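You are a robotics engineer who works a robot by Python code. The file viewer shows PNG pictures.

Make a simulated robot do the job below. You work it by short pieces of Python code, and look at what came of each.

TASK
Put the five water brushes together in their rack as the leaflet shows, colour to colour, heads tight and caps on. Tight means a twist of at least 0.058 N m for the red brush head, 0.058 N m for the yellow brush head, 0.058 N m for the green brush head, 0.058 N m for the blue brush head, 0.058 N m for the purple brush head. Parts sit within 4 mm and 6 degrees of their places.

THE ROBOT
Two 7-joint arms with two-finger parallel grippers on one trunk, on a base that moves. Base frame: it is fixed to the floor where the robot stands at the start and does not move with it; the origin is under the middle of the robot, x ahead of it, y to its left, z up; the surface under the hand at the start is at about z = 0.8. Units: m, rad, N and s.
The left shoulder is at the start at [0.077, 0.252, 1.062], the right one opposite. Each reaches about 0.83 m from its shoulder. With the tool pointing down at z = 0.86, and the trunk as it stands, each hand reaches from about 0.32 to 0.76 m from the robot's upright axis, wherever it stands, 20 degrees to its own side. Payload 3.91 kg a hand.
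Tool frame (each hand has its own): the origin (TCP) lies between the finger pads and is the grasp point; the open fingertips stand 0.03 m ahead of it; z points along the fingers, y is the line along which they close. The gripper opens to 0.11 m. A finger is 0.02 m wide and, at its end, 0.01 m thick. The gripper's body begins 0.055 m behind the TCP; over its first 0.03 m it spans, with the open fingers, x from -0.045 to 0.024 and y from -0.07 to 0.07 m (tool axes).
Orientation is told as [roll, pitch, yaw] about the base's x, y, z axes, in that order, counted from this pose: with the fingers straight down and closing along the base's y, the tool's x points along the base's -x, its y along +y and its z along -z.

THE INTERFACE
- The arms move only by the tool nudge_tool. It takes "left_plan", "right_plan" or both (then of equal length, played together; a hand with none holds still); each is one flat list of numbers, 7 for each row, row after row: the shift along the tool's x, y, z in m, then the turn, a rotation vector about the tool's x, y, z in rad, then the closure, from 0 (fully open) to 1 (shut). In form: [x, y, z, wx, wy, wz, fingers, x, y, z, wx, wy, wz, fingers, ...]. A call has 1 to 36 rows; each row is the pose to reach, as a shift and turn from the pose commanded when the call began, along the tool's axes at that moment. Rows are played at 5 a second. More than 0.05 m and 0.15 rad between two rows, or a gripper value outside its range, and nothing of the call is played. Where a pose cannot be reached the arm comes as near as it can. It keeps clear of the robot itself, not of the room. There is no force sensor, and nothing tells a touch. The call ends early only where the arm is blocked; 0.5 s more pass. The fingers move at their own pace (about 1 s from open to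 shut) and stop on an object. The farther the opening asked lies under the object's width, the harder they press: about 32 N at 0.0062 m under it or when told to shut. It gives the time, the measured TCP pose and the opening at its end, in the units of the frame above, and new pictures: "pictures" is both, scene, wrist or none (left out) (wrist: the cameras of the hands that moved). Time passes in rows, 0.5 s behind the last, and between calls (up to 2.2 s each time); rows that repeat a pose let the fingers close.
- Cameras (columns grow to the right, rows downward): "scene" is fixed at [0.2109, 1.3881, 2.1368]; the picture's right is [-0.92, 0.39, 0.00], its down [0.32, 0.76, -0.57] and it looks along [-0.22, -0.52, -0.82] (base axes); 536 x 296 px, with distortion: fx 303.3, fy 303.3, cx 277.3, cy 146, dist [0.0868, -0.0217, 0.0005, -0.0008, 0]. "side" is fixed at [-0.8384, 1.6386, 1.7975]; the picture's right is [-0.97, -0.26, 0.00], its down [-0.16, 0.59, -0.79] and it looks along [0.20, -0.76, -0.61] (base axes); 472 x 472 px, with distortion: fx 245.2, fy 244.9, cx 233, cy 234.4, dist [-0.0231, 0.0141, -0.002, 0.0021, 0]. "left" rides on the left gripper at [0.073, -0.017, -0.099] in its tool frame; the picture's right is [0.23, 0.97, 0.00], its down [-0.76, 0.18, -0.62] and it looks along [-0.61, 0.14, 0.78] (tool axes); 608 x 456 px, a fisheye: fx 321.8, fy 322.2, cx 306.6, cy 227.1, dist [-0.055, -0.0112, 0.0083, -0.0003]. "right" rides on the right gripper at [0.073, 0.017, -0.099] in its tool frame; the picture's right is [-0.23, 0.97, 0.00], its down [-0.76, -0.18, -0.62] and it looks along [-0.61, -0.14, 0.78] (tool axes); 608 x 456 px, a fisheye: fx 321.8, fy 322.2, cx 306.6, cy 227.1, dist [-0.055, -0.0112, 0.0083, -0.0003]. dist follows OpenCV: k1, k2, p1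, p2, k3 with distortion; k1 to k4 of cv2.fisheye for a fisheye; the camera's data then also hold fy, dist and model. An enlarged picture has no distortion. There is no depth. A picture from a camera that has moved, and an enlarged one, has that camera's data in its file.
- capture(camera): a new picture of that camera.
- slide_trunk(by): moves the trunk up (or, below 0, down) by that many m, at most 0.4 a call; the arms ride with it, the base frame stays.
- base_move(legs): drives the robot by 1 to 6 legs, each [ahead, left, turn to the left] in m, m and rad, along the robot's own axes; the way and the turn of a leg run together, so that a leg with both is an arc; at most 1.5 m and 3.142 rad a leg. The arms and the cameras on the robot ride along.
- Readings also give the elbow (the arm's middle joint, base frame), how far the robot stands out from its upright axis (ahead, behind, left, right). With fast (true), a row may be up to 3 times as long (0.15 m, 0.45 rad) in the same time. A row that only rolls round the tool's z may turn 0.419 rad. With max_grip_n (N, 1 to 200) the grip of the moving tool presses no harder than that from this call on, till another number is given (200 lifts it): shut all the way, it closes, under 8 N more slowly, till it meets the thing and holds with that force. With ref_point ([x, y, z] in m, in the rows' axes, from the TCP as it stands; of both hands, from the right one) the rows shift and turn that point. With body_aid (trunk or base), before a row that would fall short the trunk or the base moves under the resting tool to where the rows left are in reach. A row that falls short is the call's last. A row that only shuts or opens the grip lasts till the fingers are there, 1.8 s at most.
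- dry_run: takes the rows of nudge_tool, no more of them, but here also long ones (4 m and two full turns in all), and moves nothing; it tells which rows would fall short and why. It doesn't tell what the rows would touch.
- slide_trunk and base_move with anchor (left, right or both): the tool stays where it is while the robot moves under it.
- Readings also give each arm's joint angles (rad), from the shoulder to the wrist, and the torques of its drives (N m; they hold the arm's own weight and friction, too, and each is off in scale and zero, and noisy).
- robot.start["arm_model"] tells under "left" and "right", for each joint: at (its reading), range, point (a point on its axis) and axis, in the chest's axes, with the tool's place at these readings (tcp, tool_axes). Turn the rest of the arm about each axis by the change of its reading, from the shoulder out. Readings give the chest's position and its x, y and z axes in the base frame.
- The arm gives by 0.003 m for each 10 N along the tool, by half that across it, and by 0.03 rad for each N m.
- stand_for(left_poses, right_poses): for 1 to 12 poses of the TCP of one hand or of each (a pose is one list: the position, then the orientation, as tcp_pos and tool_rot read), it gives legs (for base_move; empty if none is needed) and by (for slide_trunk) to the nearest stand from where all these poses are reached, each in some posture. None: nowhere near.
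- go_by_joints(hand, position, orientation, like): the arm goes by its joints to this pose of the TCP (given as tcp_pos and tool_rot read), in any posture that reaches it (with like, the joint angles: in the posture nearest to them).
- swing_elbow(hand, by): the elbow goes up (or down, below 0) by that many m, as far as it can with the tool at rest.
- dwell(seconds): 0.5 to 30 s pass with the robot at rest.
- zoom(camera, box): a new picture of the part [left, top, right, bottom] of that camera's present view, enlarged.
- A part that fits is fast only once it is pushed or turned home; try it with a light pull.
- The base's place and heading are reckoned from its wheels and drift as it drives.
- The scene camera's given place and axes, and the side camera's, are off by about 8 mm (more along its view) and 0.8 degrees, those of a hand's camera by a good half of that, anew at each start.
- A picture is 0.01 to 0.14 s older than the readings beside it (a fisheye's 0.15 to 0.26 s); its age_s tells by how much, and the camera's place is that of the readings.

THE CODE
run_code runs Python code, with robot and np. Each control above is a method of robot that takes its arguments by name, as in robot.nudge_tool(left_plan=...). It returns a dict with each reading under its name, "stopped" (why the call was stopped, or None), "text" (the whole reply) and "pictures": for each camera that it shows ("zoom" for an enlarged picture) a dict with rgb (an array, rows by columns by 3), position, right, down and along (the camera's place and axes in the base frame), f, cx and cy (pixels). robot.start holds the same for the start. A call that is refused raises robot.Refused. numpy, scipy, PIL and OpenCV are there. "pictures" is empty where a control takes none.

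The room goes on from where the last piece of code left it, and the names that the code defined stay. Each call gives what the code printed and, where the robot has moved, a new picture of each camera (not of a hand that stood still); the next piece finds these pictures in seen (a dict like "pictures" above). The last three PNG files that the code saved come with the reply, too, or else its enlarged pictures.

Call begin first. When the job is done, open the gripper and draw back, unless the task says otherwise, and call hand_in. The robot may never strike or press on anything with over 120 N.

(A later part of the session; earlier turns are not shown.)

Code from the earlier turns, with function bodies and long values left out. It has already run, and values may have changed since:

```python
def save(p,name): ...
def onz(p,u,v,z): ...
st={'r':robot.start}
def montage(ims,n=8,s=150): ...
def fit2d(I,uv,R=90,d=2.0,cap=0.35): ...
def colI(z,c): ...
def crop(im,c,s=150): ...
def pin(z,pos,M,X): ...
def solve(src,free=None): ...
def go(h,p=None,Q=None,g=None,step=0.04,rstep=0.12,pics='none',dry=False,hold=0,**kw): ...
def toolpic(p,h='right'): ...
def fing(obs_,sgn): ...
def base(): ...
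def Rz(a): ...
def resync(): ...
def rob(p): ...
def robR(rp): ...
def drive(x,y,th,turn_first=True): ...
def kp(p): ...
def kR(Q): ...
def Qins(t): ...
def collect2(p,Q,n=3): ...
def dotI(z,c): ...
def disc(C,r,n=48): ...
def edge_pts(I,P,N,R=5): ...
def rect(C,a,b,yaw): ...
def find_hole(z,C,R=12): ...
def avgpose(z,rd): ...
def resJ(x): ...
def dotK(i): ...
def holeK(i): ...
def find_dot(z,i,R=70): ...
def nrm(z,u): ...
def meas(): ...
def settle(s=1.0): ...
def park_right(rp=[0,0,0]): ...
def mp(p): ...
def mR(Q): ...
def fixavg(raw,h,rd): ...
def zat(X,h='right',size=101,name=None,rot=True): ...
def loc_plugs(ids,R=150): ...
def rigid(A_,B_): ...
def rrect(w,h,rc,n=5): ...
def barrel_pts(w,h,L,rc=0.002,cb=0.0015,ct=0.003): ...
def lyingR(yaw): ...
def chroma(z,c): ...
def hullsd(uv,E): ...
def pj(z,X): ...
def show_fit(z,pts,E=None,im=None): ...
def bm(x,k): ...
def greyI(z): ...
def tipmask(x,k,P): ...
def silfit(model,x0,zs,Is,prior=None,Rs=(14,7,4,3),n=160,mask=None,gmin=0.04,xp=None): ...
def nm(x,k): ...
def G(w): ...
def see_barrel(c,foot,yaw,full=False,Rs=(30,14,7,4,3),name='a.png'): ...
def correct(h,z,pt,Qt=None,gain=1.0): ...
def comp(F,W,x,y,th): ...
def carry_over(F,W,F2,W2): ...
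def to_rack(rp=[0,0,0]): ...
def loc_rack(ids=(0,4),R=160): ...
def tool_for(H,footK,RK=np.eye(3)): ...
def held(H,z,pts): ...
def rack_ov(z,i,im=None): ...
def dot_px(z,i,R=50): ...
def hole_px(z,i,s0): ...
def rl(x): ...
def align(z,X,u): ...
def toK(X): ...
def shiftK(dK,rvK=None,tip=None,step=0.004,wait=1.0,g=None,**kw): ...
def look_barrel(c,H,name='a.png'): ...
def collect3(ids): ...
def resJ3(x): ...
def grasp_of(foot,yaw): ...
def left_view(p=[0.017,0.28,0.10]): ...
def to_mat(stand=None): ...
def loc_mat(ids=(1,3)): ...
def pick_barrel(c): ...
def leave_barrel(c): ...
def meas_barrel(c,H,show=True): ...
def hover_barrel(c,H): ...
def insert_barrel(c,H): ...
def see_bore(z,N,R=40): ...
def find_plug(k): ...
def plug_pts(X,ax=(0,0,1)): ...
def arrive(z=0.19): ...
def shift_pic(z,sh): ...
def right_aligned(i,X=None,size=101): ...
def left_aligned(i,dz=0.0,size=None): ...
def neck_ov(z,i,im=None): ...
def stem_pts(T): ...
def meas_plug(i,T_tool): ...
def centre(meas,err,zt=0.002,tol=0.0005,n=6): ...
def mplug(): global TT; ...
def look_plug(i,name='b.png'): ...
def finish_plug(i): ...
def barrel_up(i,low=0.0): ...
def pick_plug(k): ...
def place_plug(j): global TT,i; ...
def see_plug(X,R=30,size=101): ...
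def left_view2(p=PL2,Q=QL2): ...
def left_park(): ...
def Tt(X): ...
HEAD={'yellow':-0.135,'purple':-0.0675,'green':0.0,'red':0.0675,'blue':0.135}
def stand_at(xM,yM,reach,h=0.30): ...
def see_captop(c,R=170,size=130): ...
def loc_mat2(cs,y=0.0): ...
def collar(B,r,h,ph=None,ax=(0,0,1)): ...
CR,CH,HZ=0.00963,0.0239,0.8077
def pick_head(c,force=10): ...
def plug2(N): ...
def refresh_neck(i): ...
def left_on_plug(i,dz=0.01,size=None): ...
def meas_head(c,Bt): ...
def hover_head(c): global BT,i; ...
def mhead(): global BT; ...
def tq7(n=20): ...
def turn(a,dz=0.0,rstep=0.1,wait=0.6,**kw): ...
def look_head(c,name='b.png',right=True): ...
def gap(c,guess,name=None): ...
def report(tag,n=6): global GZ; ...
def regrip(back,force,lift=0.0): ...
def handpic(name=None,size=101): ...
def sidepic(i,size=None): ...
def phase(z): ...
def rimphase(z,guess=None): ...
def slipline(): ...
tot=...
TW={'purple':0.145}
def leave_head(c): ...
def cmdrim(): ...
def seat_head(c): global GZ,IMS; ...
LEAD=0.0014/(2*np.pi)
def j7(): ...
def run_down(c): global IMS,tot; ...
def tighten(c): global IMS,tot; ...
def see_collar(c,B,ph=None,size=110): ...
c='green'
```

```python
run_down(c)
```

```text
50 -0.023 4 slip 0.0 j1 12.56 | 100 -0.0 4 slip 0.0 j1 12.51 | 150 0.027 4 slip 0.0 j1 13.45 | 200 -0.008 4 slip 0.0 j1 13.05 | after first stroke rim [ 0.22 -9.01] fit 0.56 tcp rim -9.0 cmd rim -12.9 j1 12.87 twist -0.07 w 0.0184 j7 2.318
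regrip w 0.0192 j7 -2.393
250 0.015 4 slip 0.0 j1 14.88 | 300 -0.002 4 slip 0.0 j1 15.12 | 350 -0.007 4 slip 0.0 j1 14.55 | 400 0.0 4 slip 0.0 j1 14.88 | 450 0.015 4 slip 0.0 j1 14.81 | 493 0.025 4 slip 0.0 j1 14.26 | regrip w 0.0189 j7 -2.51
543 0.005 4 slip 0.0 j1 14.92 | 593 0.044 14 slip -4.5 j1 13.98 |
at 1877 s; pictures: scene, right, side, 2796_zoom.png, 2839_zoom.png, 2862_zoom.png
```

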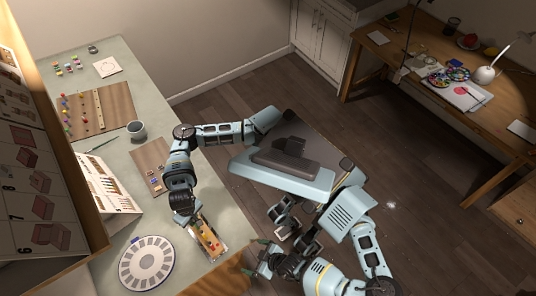

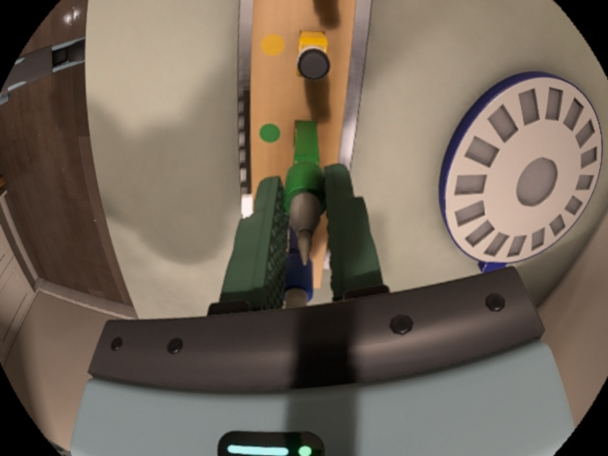

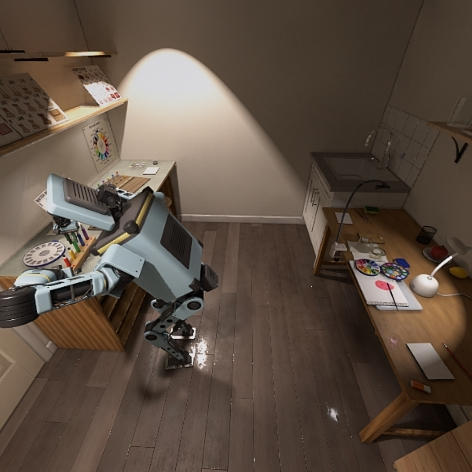

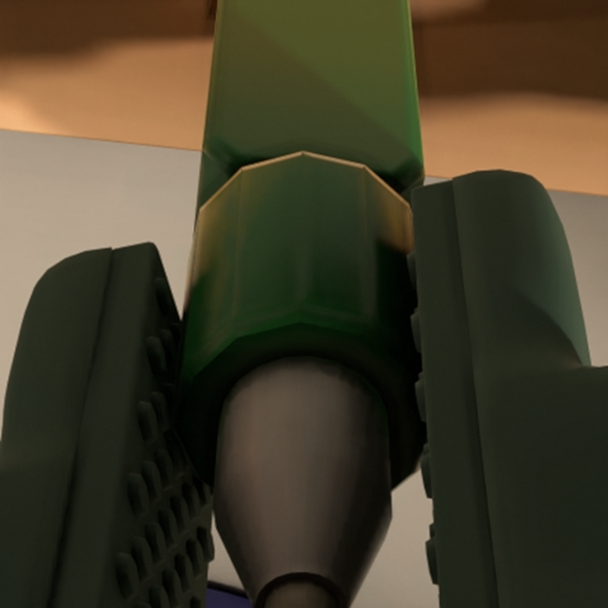

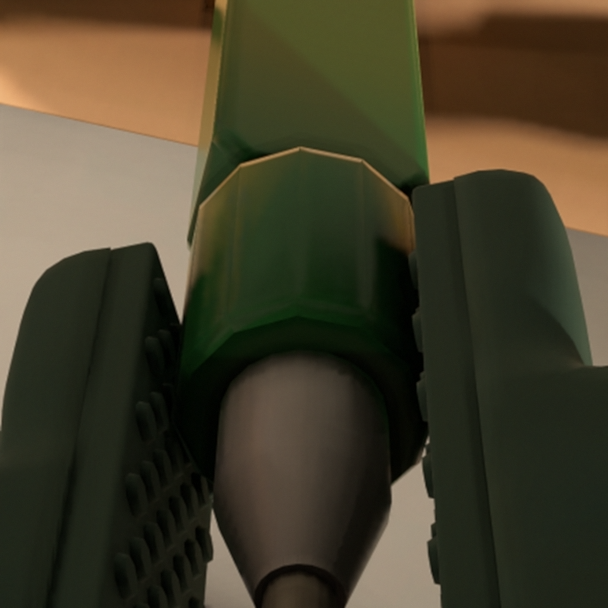

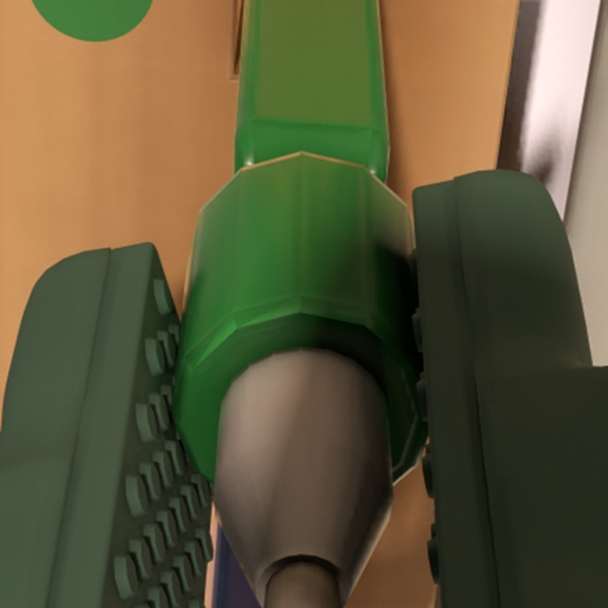

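```python
IMS=[]; GZ=-0.0105
report('check',25); print(slipline()[0]); save(montage(IMS,1,500),'b.png')
```

```text
check rim [  0.26 -10.63] fit 0.85 tcp rim -10.6 cmd rim -11.9 j1 14.1 twist 0.011 w 0.0189 j7 -0.77
12.0
at 1890 s; pictures: scene, side, b.png
```

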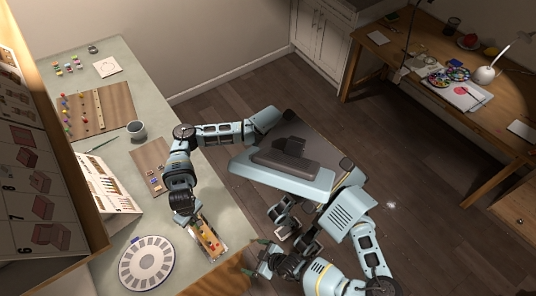

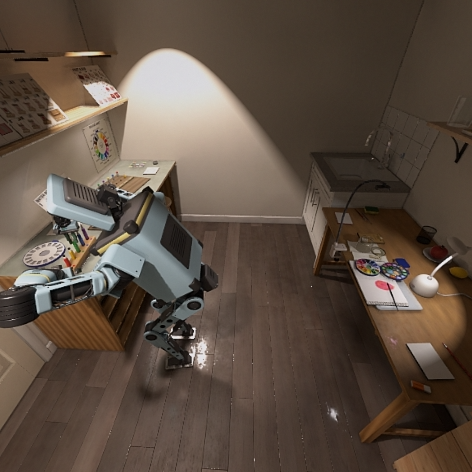

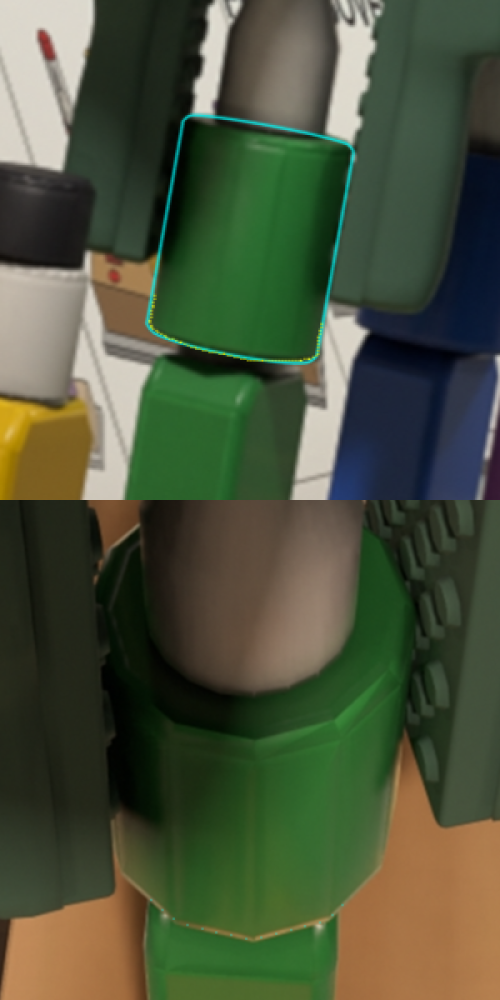

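```python
def run_down(c,resume=False):
    global tot,IMS
    IMS=[]; first=not resume; g0=GZ
    if not resume: tot=0
    for stroke in range(6):
        ph0=slipline()[0]
        while j7()<2.65-np.radians(25):
            a=min(np.radians(50),2.72-j7()); turn(a,-LEAD*a,rstep=0.12); tot+=np.degrees(a); v=tq7(4)
            if v.mean()>0.03: v=np.r_[v,tq7(10)]
            if v.mean()>0.035 and tot<900: v=tq7(25)
            ph=slipline()[0] if (tot>900 or v.mean()>0.035) else ph0; slip=(ph0-ph+15)%30-15
            print(round(tot),round(v.mean(),3),len(v),'slip',slip,'j1',st['r']['right_joint torques'][0],end=' | ')
            if v.mean()>0.04 or abs(slip)>5: print(); return
        if first: report('after first stroke',1); assert GZ<g0-0.0003,'no thread'
        back=np.radians(30)*np.floor((j7()+2.62)/np.radians(30)); regrip(back,7,0.0025 if first else 0.0); first=False
    raise Exception('never tight')
run_down(c,True); IMS=[]; GZ=-0.0125; report('check',20); save(montage(IMS,1,500),'b.png')
```

```text
643 -0.03 4 slip 0.0 j1 12.87 | 693 0.02 4 slip 0.0 j1 13.89 | 743 0.023 4 slip 0.0 j1 14.35 | 793 0.011 14 slip 0.0 j1 15.38 | regrip w 0.0192 j7 -2.512
843 -0.003 4 slip 0.0 j1 15.19 | 893 0.014 14 slip 0.0 j1 15.4 | 943 -0.03 4 slip -1.0 j1 15.29 | 993 -0.005 4 slip 0.5 j1 14.96 | 1043 0.025 4 slip 0.0 j1 15.05 | 1093 0.012 4 slip 5.0 j1 15.17 | regrip w 0.0187 j7 -2.505
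1143 0.063 14 slip 10.0 j1 14.83 | 
check rim [ -0.15 -12.45] fit 1.16 tcp rim -14.2 cmd rim -14.1 j1 15.49 twist 0.051 w 0.0191 j7 -1.641
at 1982 s; pictures: scene, right, side, b.png
```

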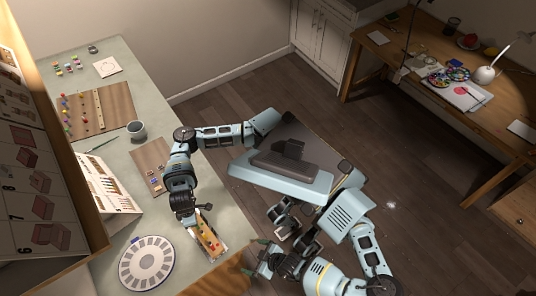

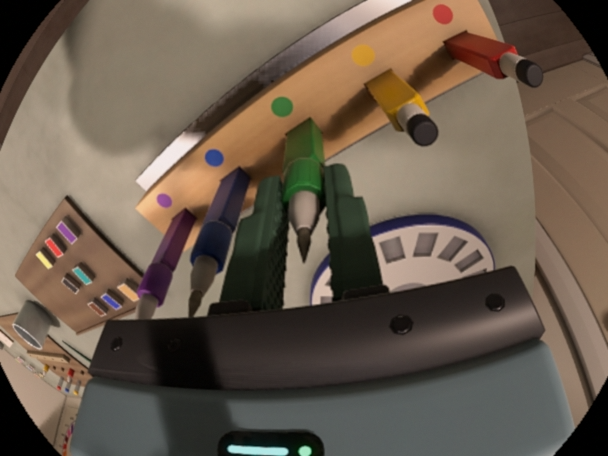

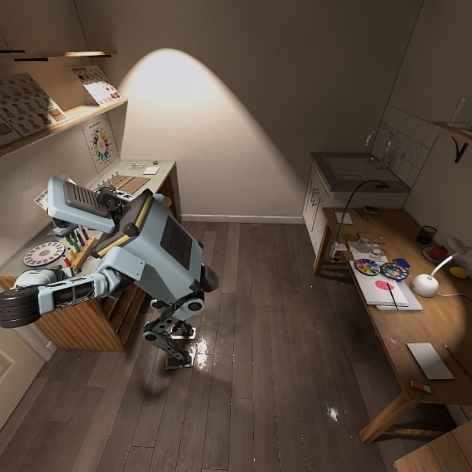

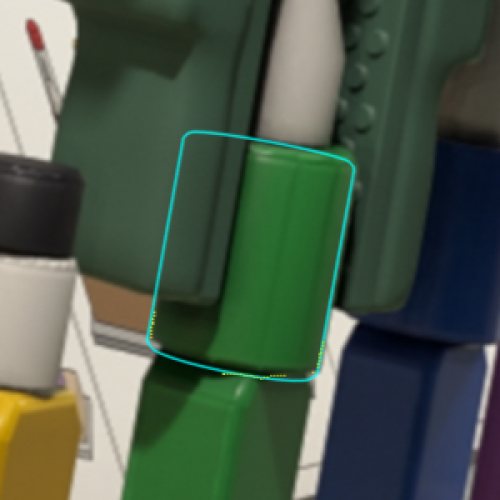

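```python
tighten(c); print(TW); leave_head(c)
```

```text
1155 0.04 8 slip 1.0 | 1167 0.057 8 slip -1.0 | 1174 0.079 25 slip 1.5 | 1181 0.172 25 slip 1.5 | 
{'purple': 0.145, 'blue': np.float64(0.142), 'green': np.float64(0.172)}
j7 -2.056
at 2033 s; pictures: scene, right, side, c.png
```

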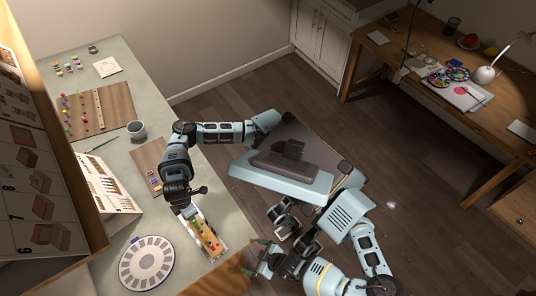

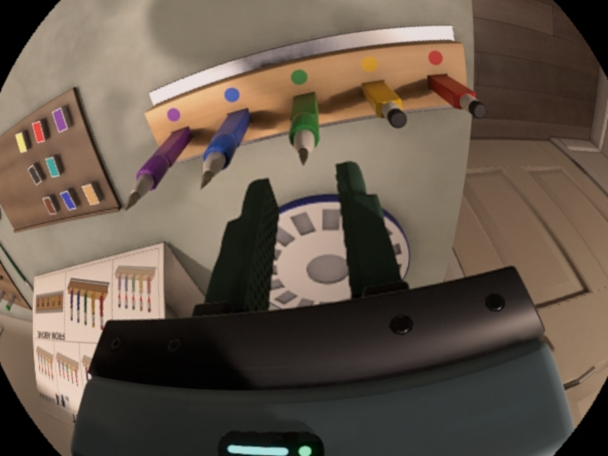

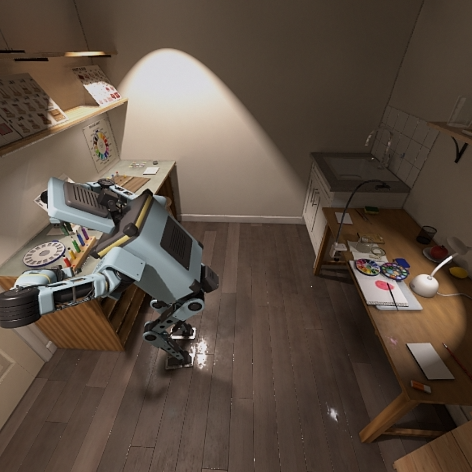

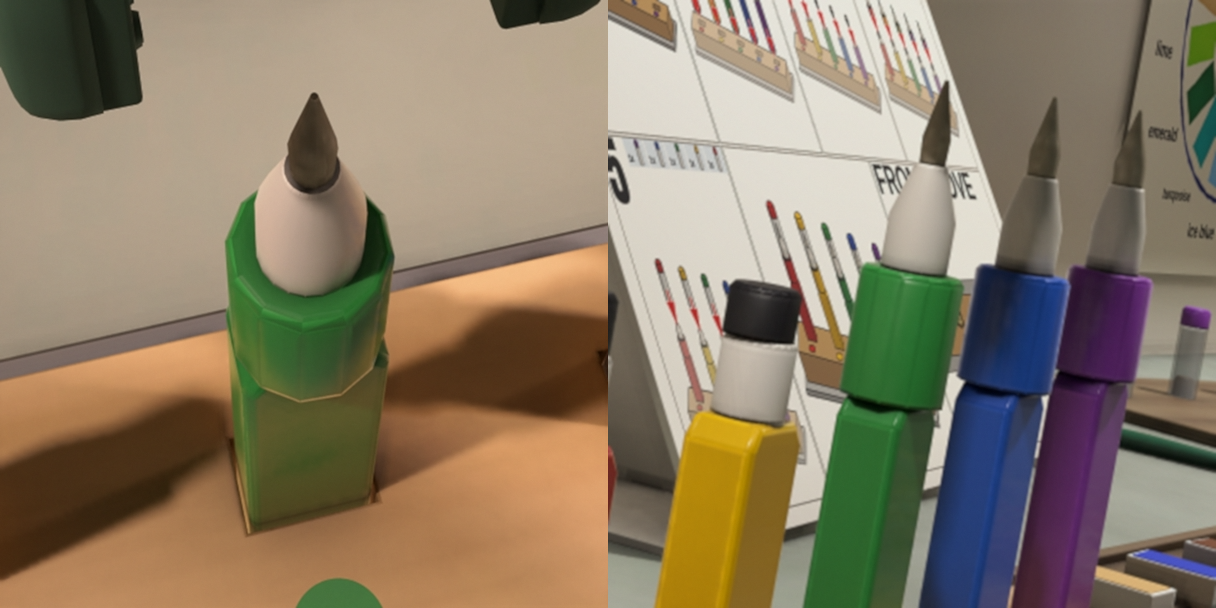

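```python
c='yellow'; i=3
to_mat(stand_at(0.075,HEAD[c],0.58)); loc_mat2(('red','yellow'),-0.0675)
HH=pick_head(c)
```

```text
stand [ 0.005 -0.053  0.   ]
base [-0.0635 -0.0361  0.127 ] t 2046.9
cap red [-12.  -13.2   0. ] 0.92 -2.1
cap yellow [-10.7 -13.8   0. ] 0.91 -1.4
mat shift [-10.4 -12. ] -0.62
yellow collar seen [ 0.7 -2.   0. ] phase 22.5 fit 0.8 0.78
yaw -14.106452940848909
yellow collar seen [0.4 1.6 0. ] phase 23.8 fit 1.2 0.72
  to go [ 0.59  0.76 -7.92]
yellow collar seen [-0.1 -0.6  0. ] phase 26.5 fit 1.1 0.71
  to go [ 1.36 -0.22 -0.61]
yellow collar seen [-0.   0.3  0. ] phase 24.1 fit 1.02 0.73
  to go [-0.37 -0.33  0.27]
w 0.0186 0.0186 {'t': array([ 0.0004, -0.0002,  0.0372])}
at 2068 s; pictures: scene, right, left, side, a.png, b.png
```

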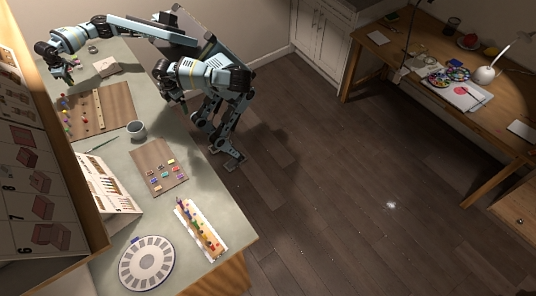

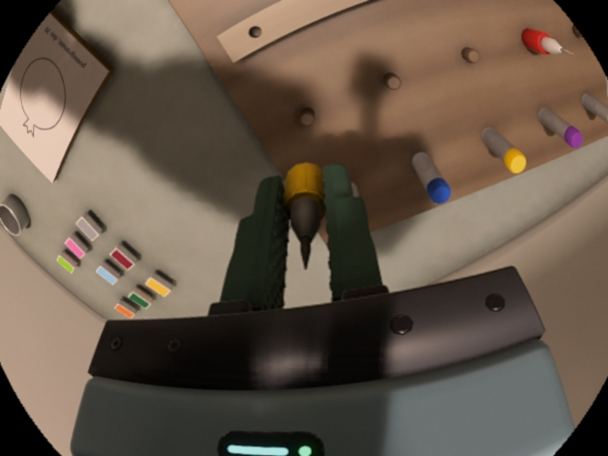

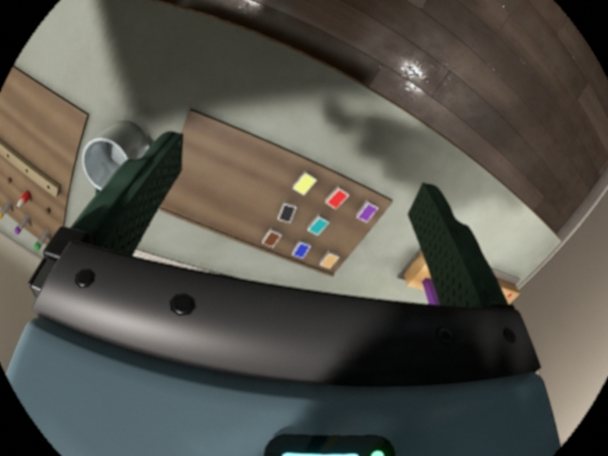

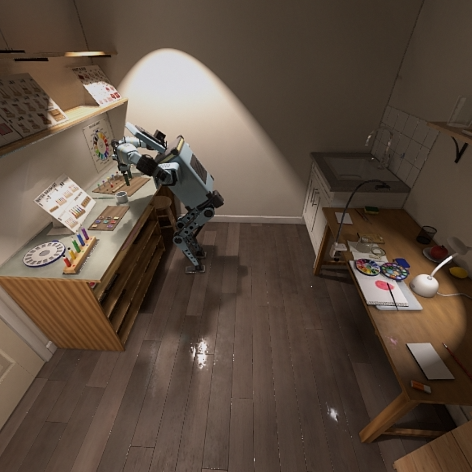

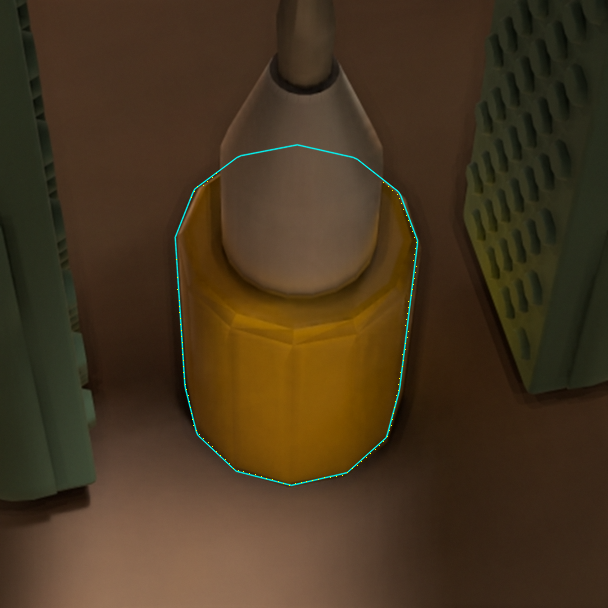

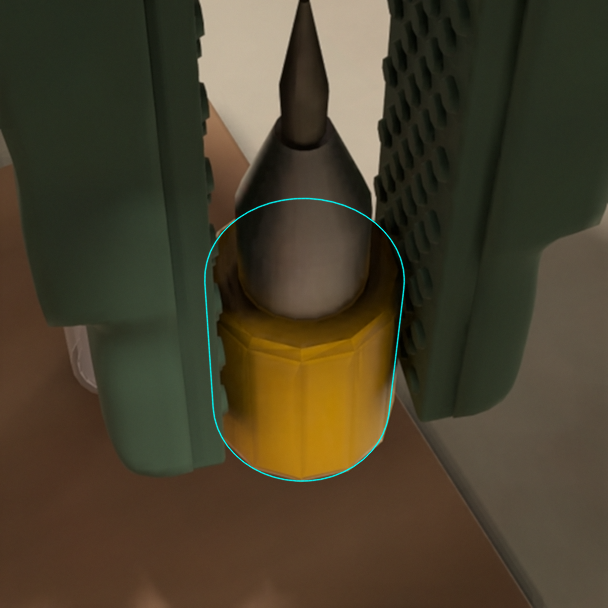

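```python
d0=seat_head(c)
```

```text
base [-0.1479  0.8747  0.139 ] t 2079.4
dot 0 1.0 6.85 [6.3 2.6 0. ]
dot 4 0.99 6.78 [6.7 3.2 0. ]
rack [0.3964 0.7798 0.8389] 7.63 0.27
plug top moved [0.24 0.14 0.  ] 0.98 -0.0
rim-plugtop mm [ 0.05 -0.19  8.42] left corr [0.09 1.19] fit 0.29 80
rim-plugtop mm [-0.03 -0.05  1.78] left corr [ 0.17 -0.1 ] fit 0.98 81
rim-necktop [-0.12 -0.05  9.83] commanded [-0.31  0.19  9.63] [15.09, -0.18, 8.24, -2.01, 0.12, 0.32, 0.01] 0.0186
rim-necktop [ 0.37 -0.93  2.89] commanded [-0.31  0.19  2.63] [16.27, -0.2, 8.35, -1.56, 0.18, 0.32, -0.03] 0.0186
seat rim [0.66 0.77] fit 0.99 tcp rim -0.5 cmd rim -0.4 j1 14.31 twist -0.01 w 0.0186 j7 -1.789
seat rim [ 0.04 -2.82] fit 0.39 tcp rim -3.2 cmd rim -3.4 j1 15.61 twist -0.01 w 0.0183 j7 -1.62
seat rim [ 0.2  -5.57] fit 0.8 tcp rim -6.7 cmd rim -6.4 j1 15.51 twist 0.02 w 0.0183 j7 -1.443
seat rim [ 0.15 -7.75] fit 0.57 tcp rim -9.3 cmd rim -9.4 j1 14.57 twist -0.02 w 0.0183 j7 -1.264
seat rim [ 0.11 -7.84] fit 0.29 tcp rim -9.7 cmd rim -12.4 j1 11.94 twist -0.07 w 0.0183 j7 -1.089
at 2108 s; pictures: scene, right, left, side, c.png, a.png, b.png
```

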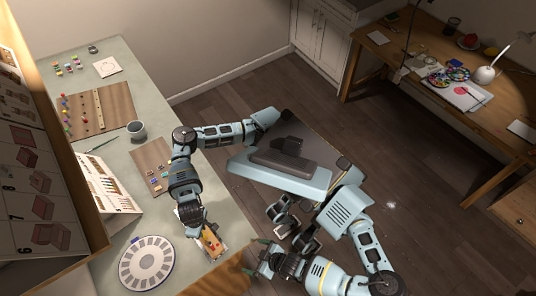

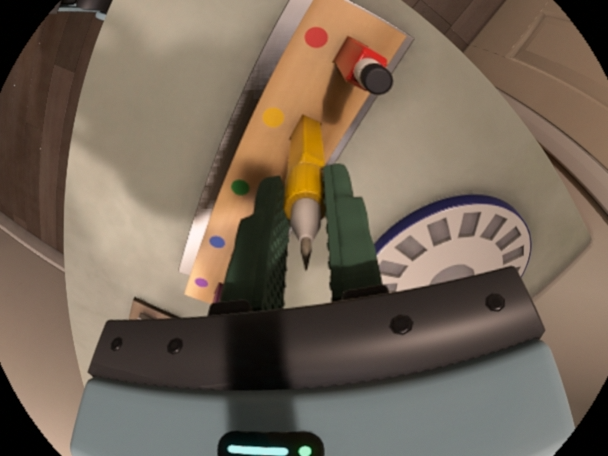

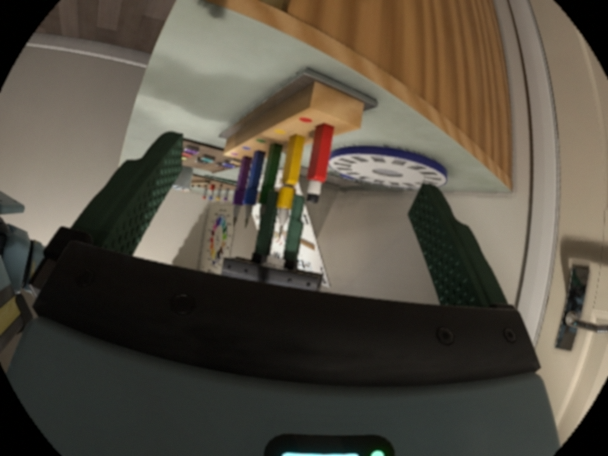

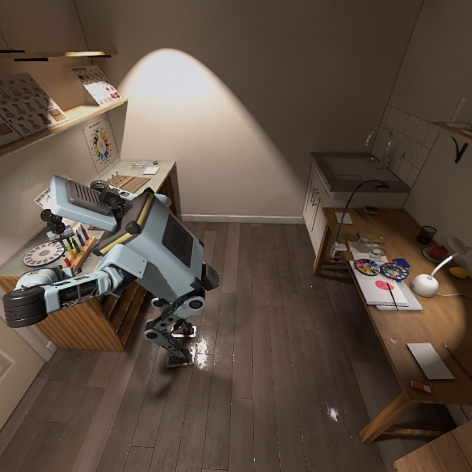

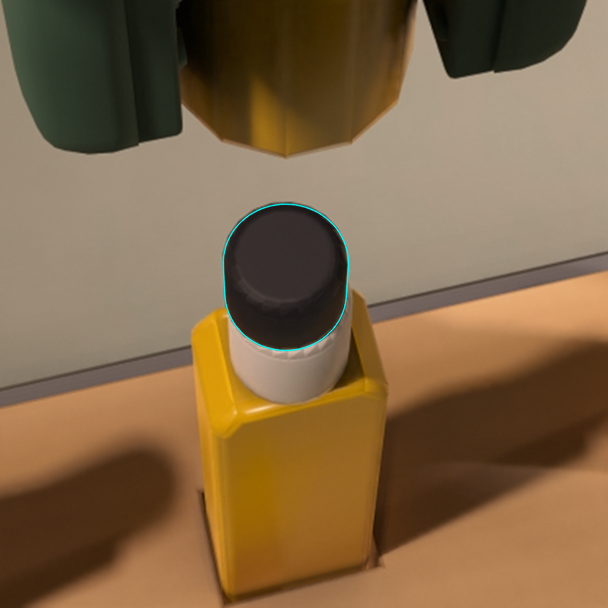

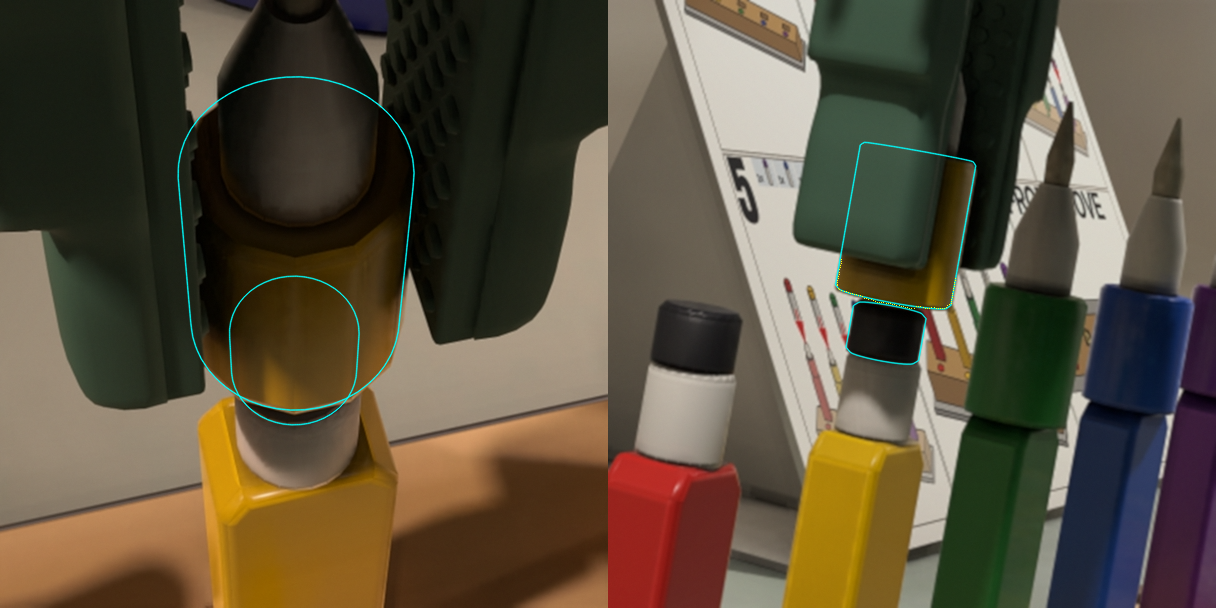

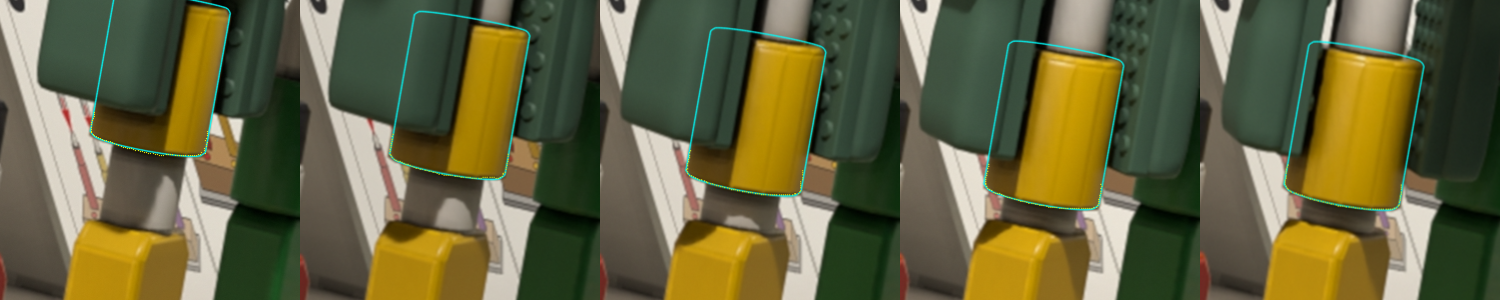

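```python
run_down(c); IMS=[]; GZ=-0.012; report('check',20); save(montage(IMS,1,500),'b.png')
```

```text
50 -0.012 4 slip 0.0 j1 12.7 | 100 -0.027 4 slip 0.0 j1 13.03 | 150 -0.02 4 slip 0.0 j1 12.53 | 200 0.03 4 slip 0.0 j1 12.87 | after first stroke rim [ 0.4  -8.62] fit 0.55 tcp rim -9.8 cmd rim -13.2 j1 13.83 twist 0.05 w 0.0182 j7 2.342
regrip w 0.0193 j7 -2.306
250 0.016 14 slip 0.0 j1 15.59 | 300 0.027 4 slip 0.0 j1 15.72 | 350 -0.008 4 slip 0.0 j1 15.86 | 400 0.014 14 slip 0.0 j1 15.86 | 450 0.017 4 slip 0.0 j1 16.07 | 491 -0.015 4 slip 0.0 j1 15.12 | regrip w 0.0188 j7 -2.459
541 -0.05 4 slip 0.0 j1 16.01 | 591 -0.03 4 slip 0.0 j1 15.61 | 641 -0.042 4 slip 0.0 j1 14.22 | 691 -0.022 4 slip 0.0 j1 15.52 | 741 0.016 14 slip 0.0 j1 15.66 | 791 -0.01 4 slip 0.0 j1 16.01 | regrip w 0.0189 j7 -2.463
841 0.005 4 slip 0.0 j1 15.85 | 891 0.003 4 slip 0.0 j1 15.2 | 941 -0.038 4 slip 1.0 j1 15.36 | 991 -0.01 4 slip 1.0 j1 15.14 | 1041 0.018 4 slip 2.0 j1 15.63 | 1090 0.032 14 slip 3.0 j1 15.32 | regrip w 0.0185 j7 -2.466
1140 0.022 4 slip 6.5 j1 16.27 | 
check rim [ -0.65 -10.99] fit 0.38 tcp rim -15.3 cmd rim -14.3 j1 15.62 twist 0.054 w 0.0187 j7 -1.604
at 2281 s; pictures: scene, right, side, b.png
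```

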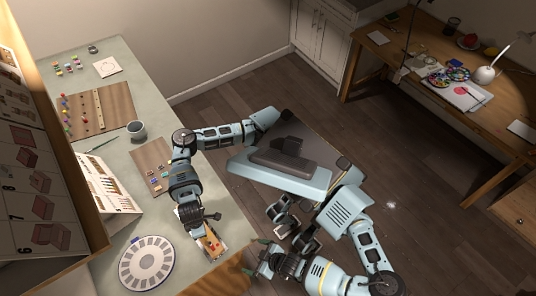

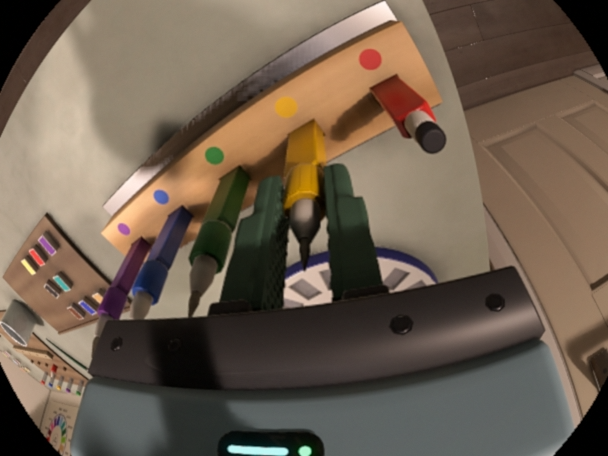

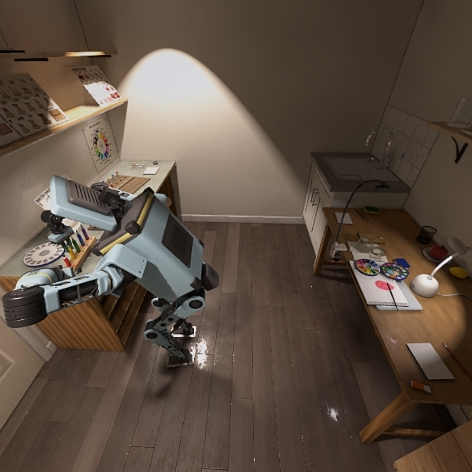

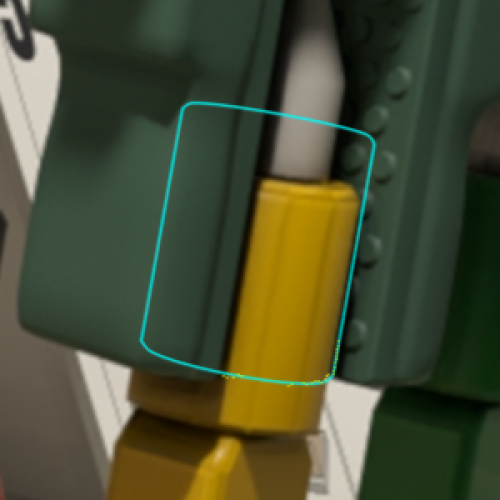

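```python
tighten(c); print(TW); leave_head(c)
```

```text
1152 0.054 8 slip 1.5 | 1159 0.052 25 slip -0.5 | 1166 0.065 8 slip 0.0 | 1173 0.048 8 slip -0.5 | 1180 0.111 25 slip 7.5 | 
{'purple': 0.145, 'blue': np.float64(0.142), 'green': np.float64(0.172), 'yellow': np.float64(0.111)}
j7 -1.976
at 2341 s; pictures: scene, right, side, c.png
```

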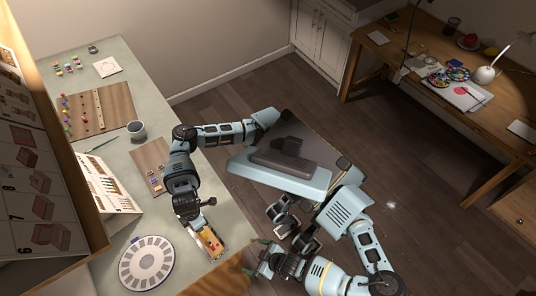

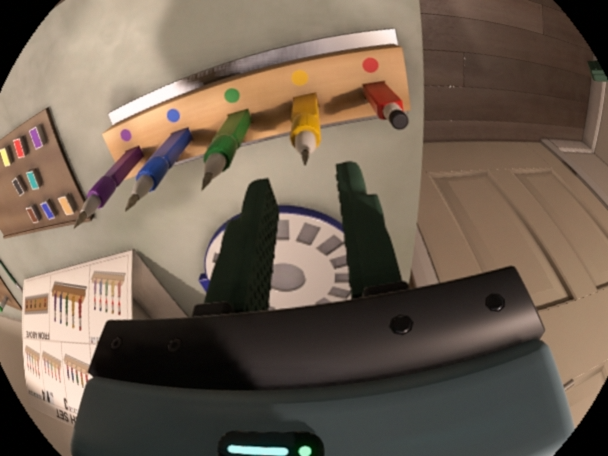

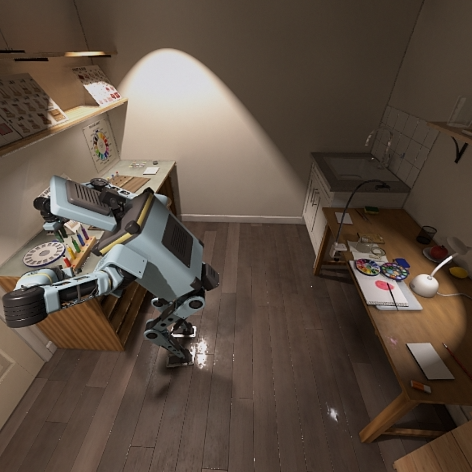

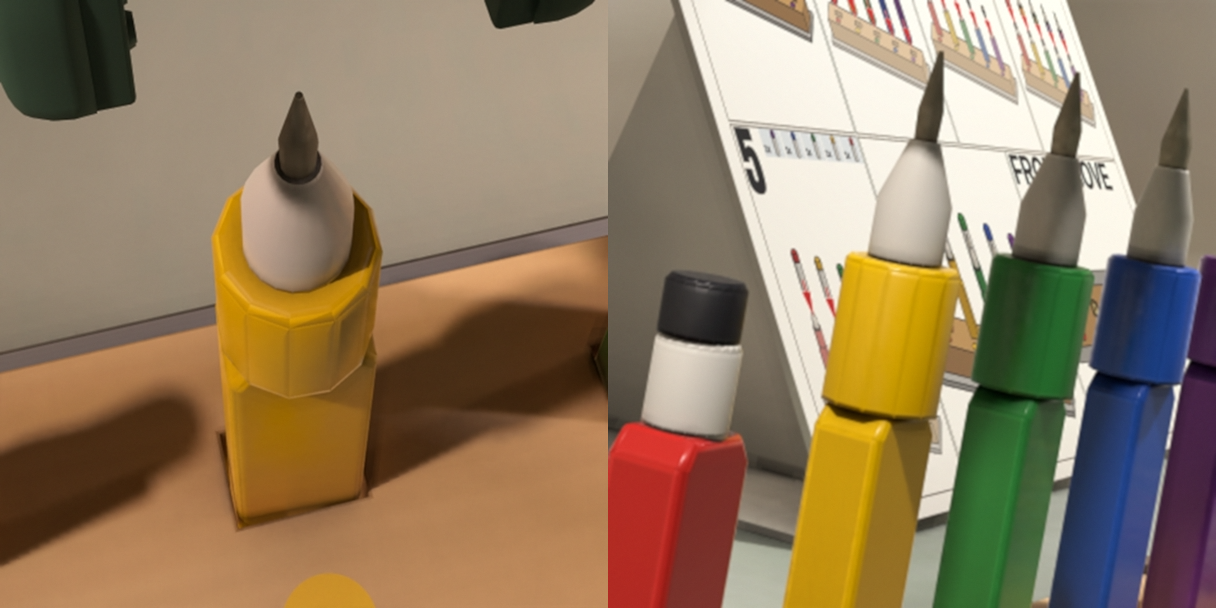

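```python
c='red'; i=4
to_mat(stand_at(0.075,HEAD[c],0.58)); loc_mat2(('yellow','green'),0.07)
HH=pick_head(c)
```

```text
stand [0.04 0.08 0.  ]
base [-0.0387  0.1027  0.128 ] t 2353.9
cap yellow [-16.1 -12.3   0. ] 0.88 0.5
cap green [-15.2 -12.2   0. ] 0.84 -2.2
mat shift [-16.  -11.2] -0.4
red collar seen [ 0.2 -0.6  0. ] phase 21.9 fit 0.78 0.73
yaw -14.195217295188924
red collar seen [-1.3  1.6  0. ] phase 21.4 fit 0.99 0.61
  to go [ 0.03 -0.29 -7.91]
red collar seen [ 1.4 -0.2  0. ] phase 21.5 fit 1.12 0.61
  to go [-0.31 -0.02 -0.26]
w 0.0184 0.0184 {'t': array([ 0.0002, -0.0001,  0.0378])}
at 2374 s; pictures: scene, right, left, side, a.png, b.png
```

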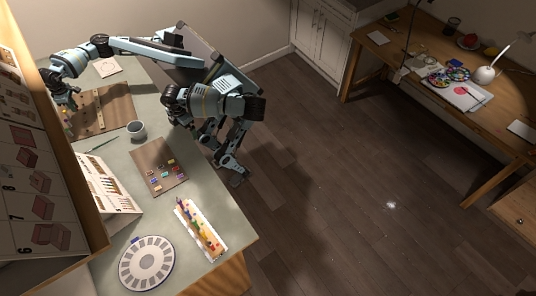

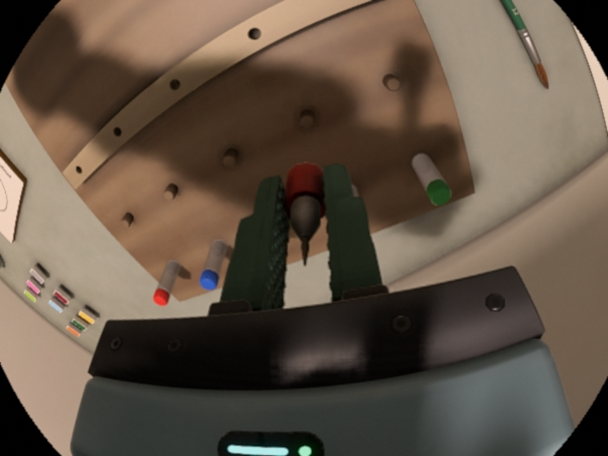

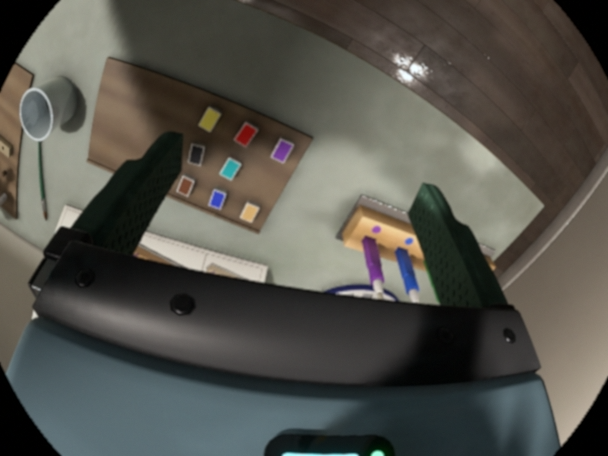

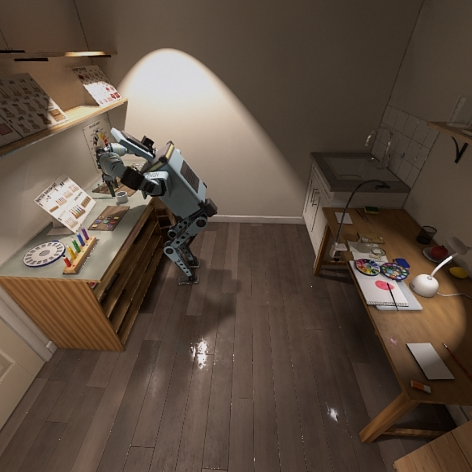

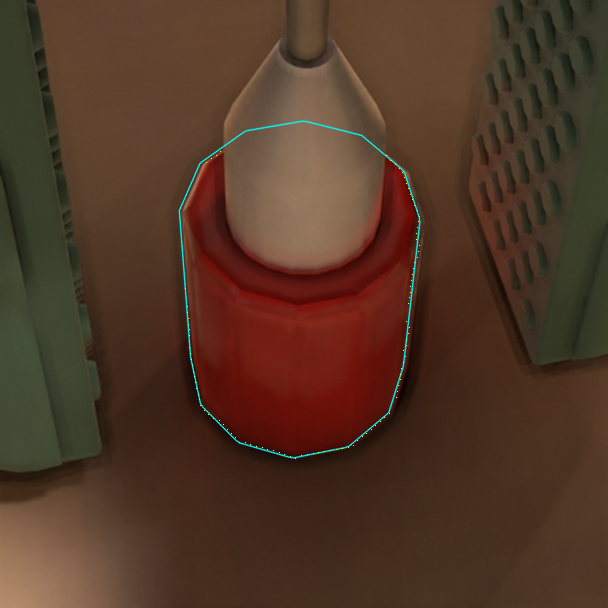

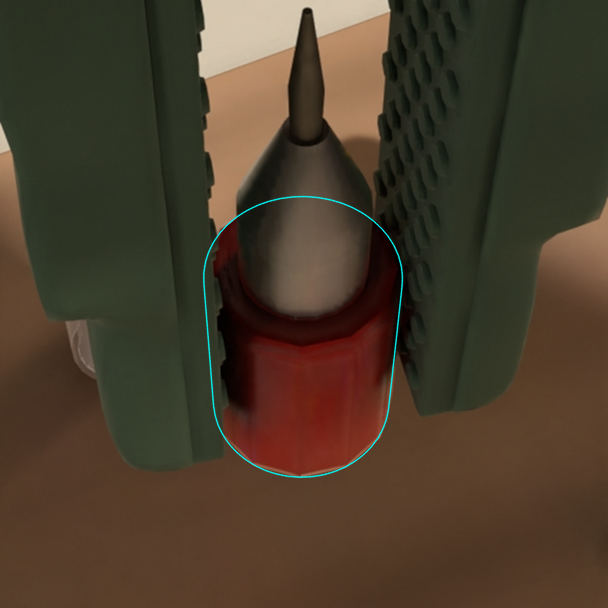

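```python
d0=seat_head(c)
```

```text
base [-0.1338  0.8733  0.112 ] t 2384.4
dot 0 1.0 6.84 [6.4 2.  0. ]
dot 4 1.0 6.77 [5.9 2.2 0. ]
rack [0.3932 0.772  0.8389] 7.33 0.14
plug top moved [0.09 0.08 0.  ] 0.99 -1.4
rim-plugtop mm [-1.9  -2.71  7.8 ] left corr [0.33 0.68] fit 0.19 81
rim-plugtop mm [0.38 0.15 2.16] left corr [0.17 0.2 ] fit 0.47 81
rim-necktop [ 0.3   0.15 10.06] commanded [ 1.92  2.71 10.14] [15.3, 0.6, 8.6, -1.97, 0.15, 0.23, -0.04] 0.0184
rim-necktop [0.42 0.26 3.5 ] commanded [1.92 2.71 3.14] [16.05, 0.26, 8.32, -1.3, 0.11, 0.25, -0.02] 0.0184
seat rim [0.19 1.06] fit 0.55 tcp rim 1.3 cmd rim 0.1 j1 16.33 twist 0.02 w 0.0184 j7 -1.716
seat rim [-0.73 -1.6 ] fit 0.64 tcp rim -1.8 cmd rim -2.9 j1 15.77 twist 0.02 w 0.0184 j7 -1.539
seat rim [-0.05 -4.85] fit 0.56 tcp rim -6.8 cmd rim -5.9 j1 16.08 twist 0.03 w 0.0184 j7 -1.36
seat rim [ 0.02 -7.4 ] fit 0.47 tcp rim -7.4 cmd rim -8.9 j1 15.08 twist 0.0 w 0.0184 j7 -1.187
seat rim [-0.43 -7.52] fit 0.44 tcp rim -9.7 cmd rim -11.9 j1 13.36 twist -0.03 w 0.0183 j7 -1.016
at 2414 s; pictures: scene, right, left, side, c.png, a.png, b.png
```

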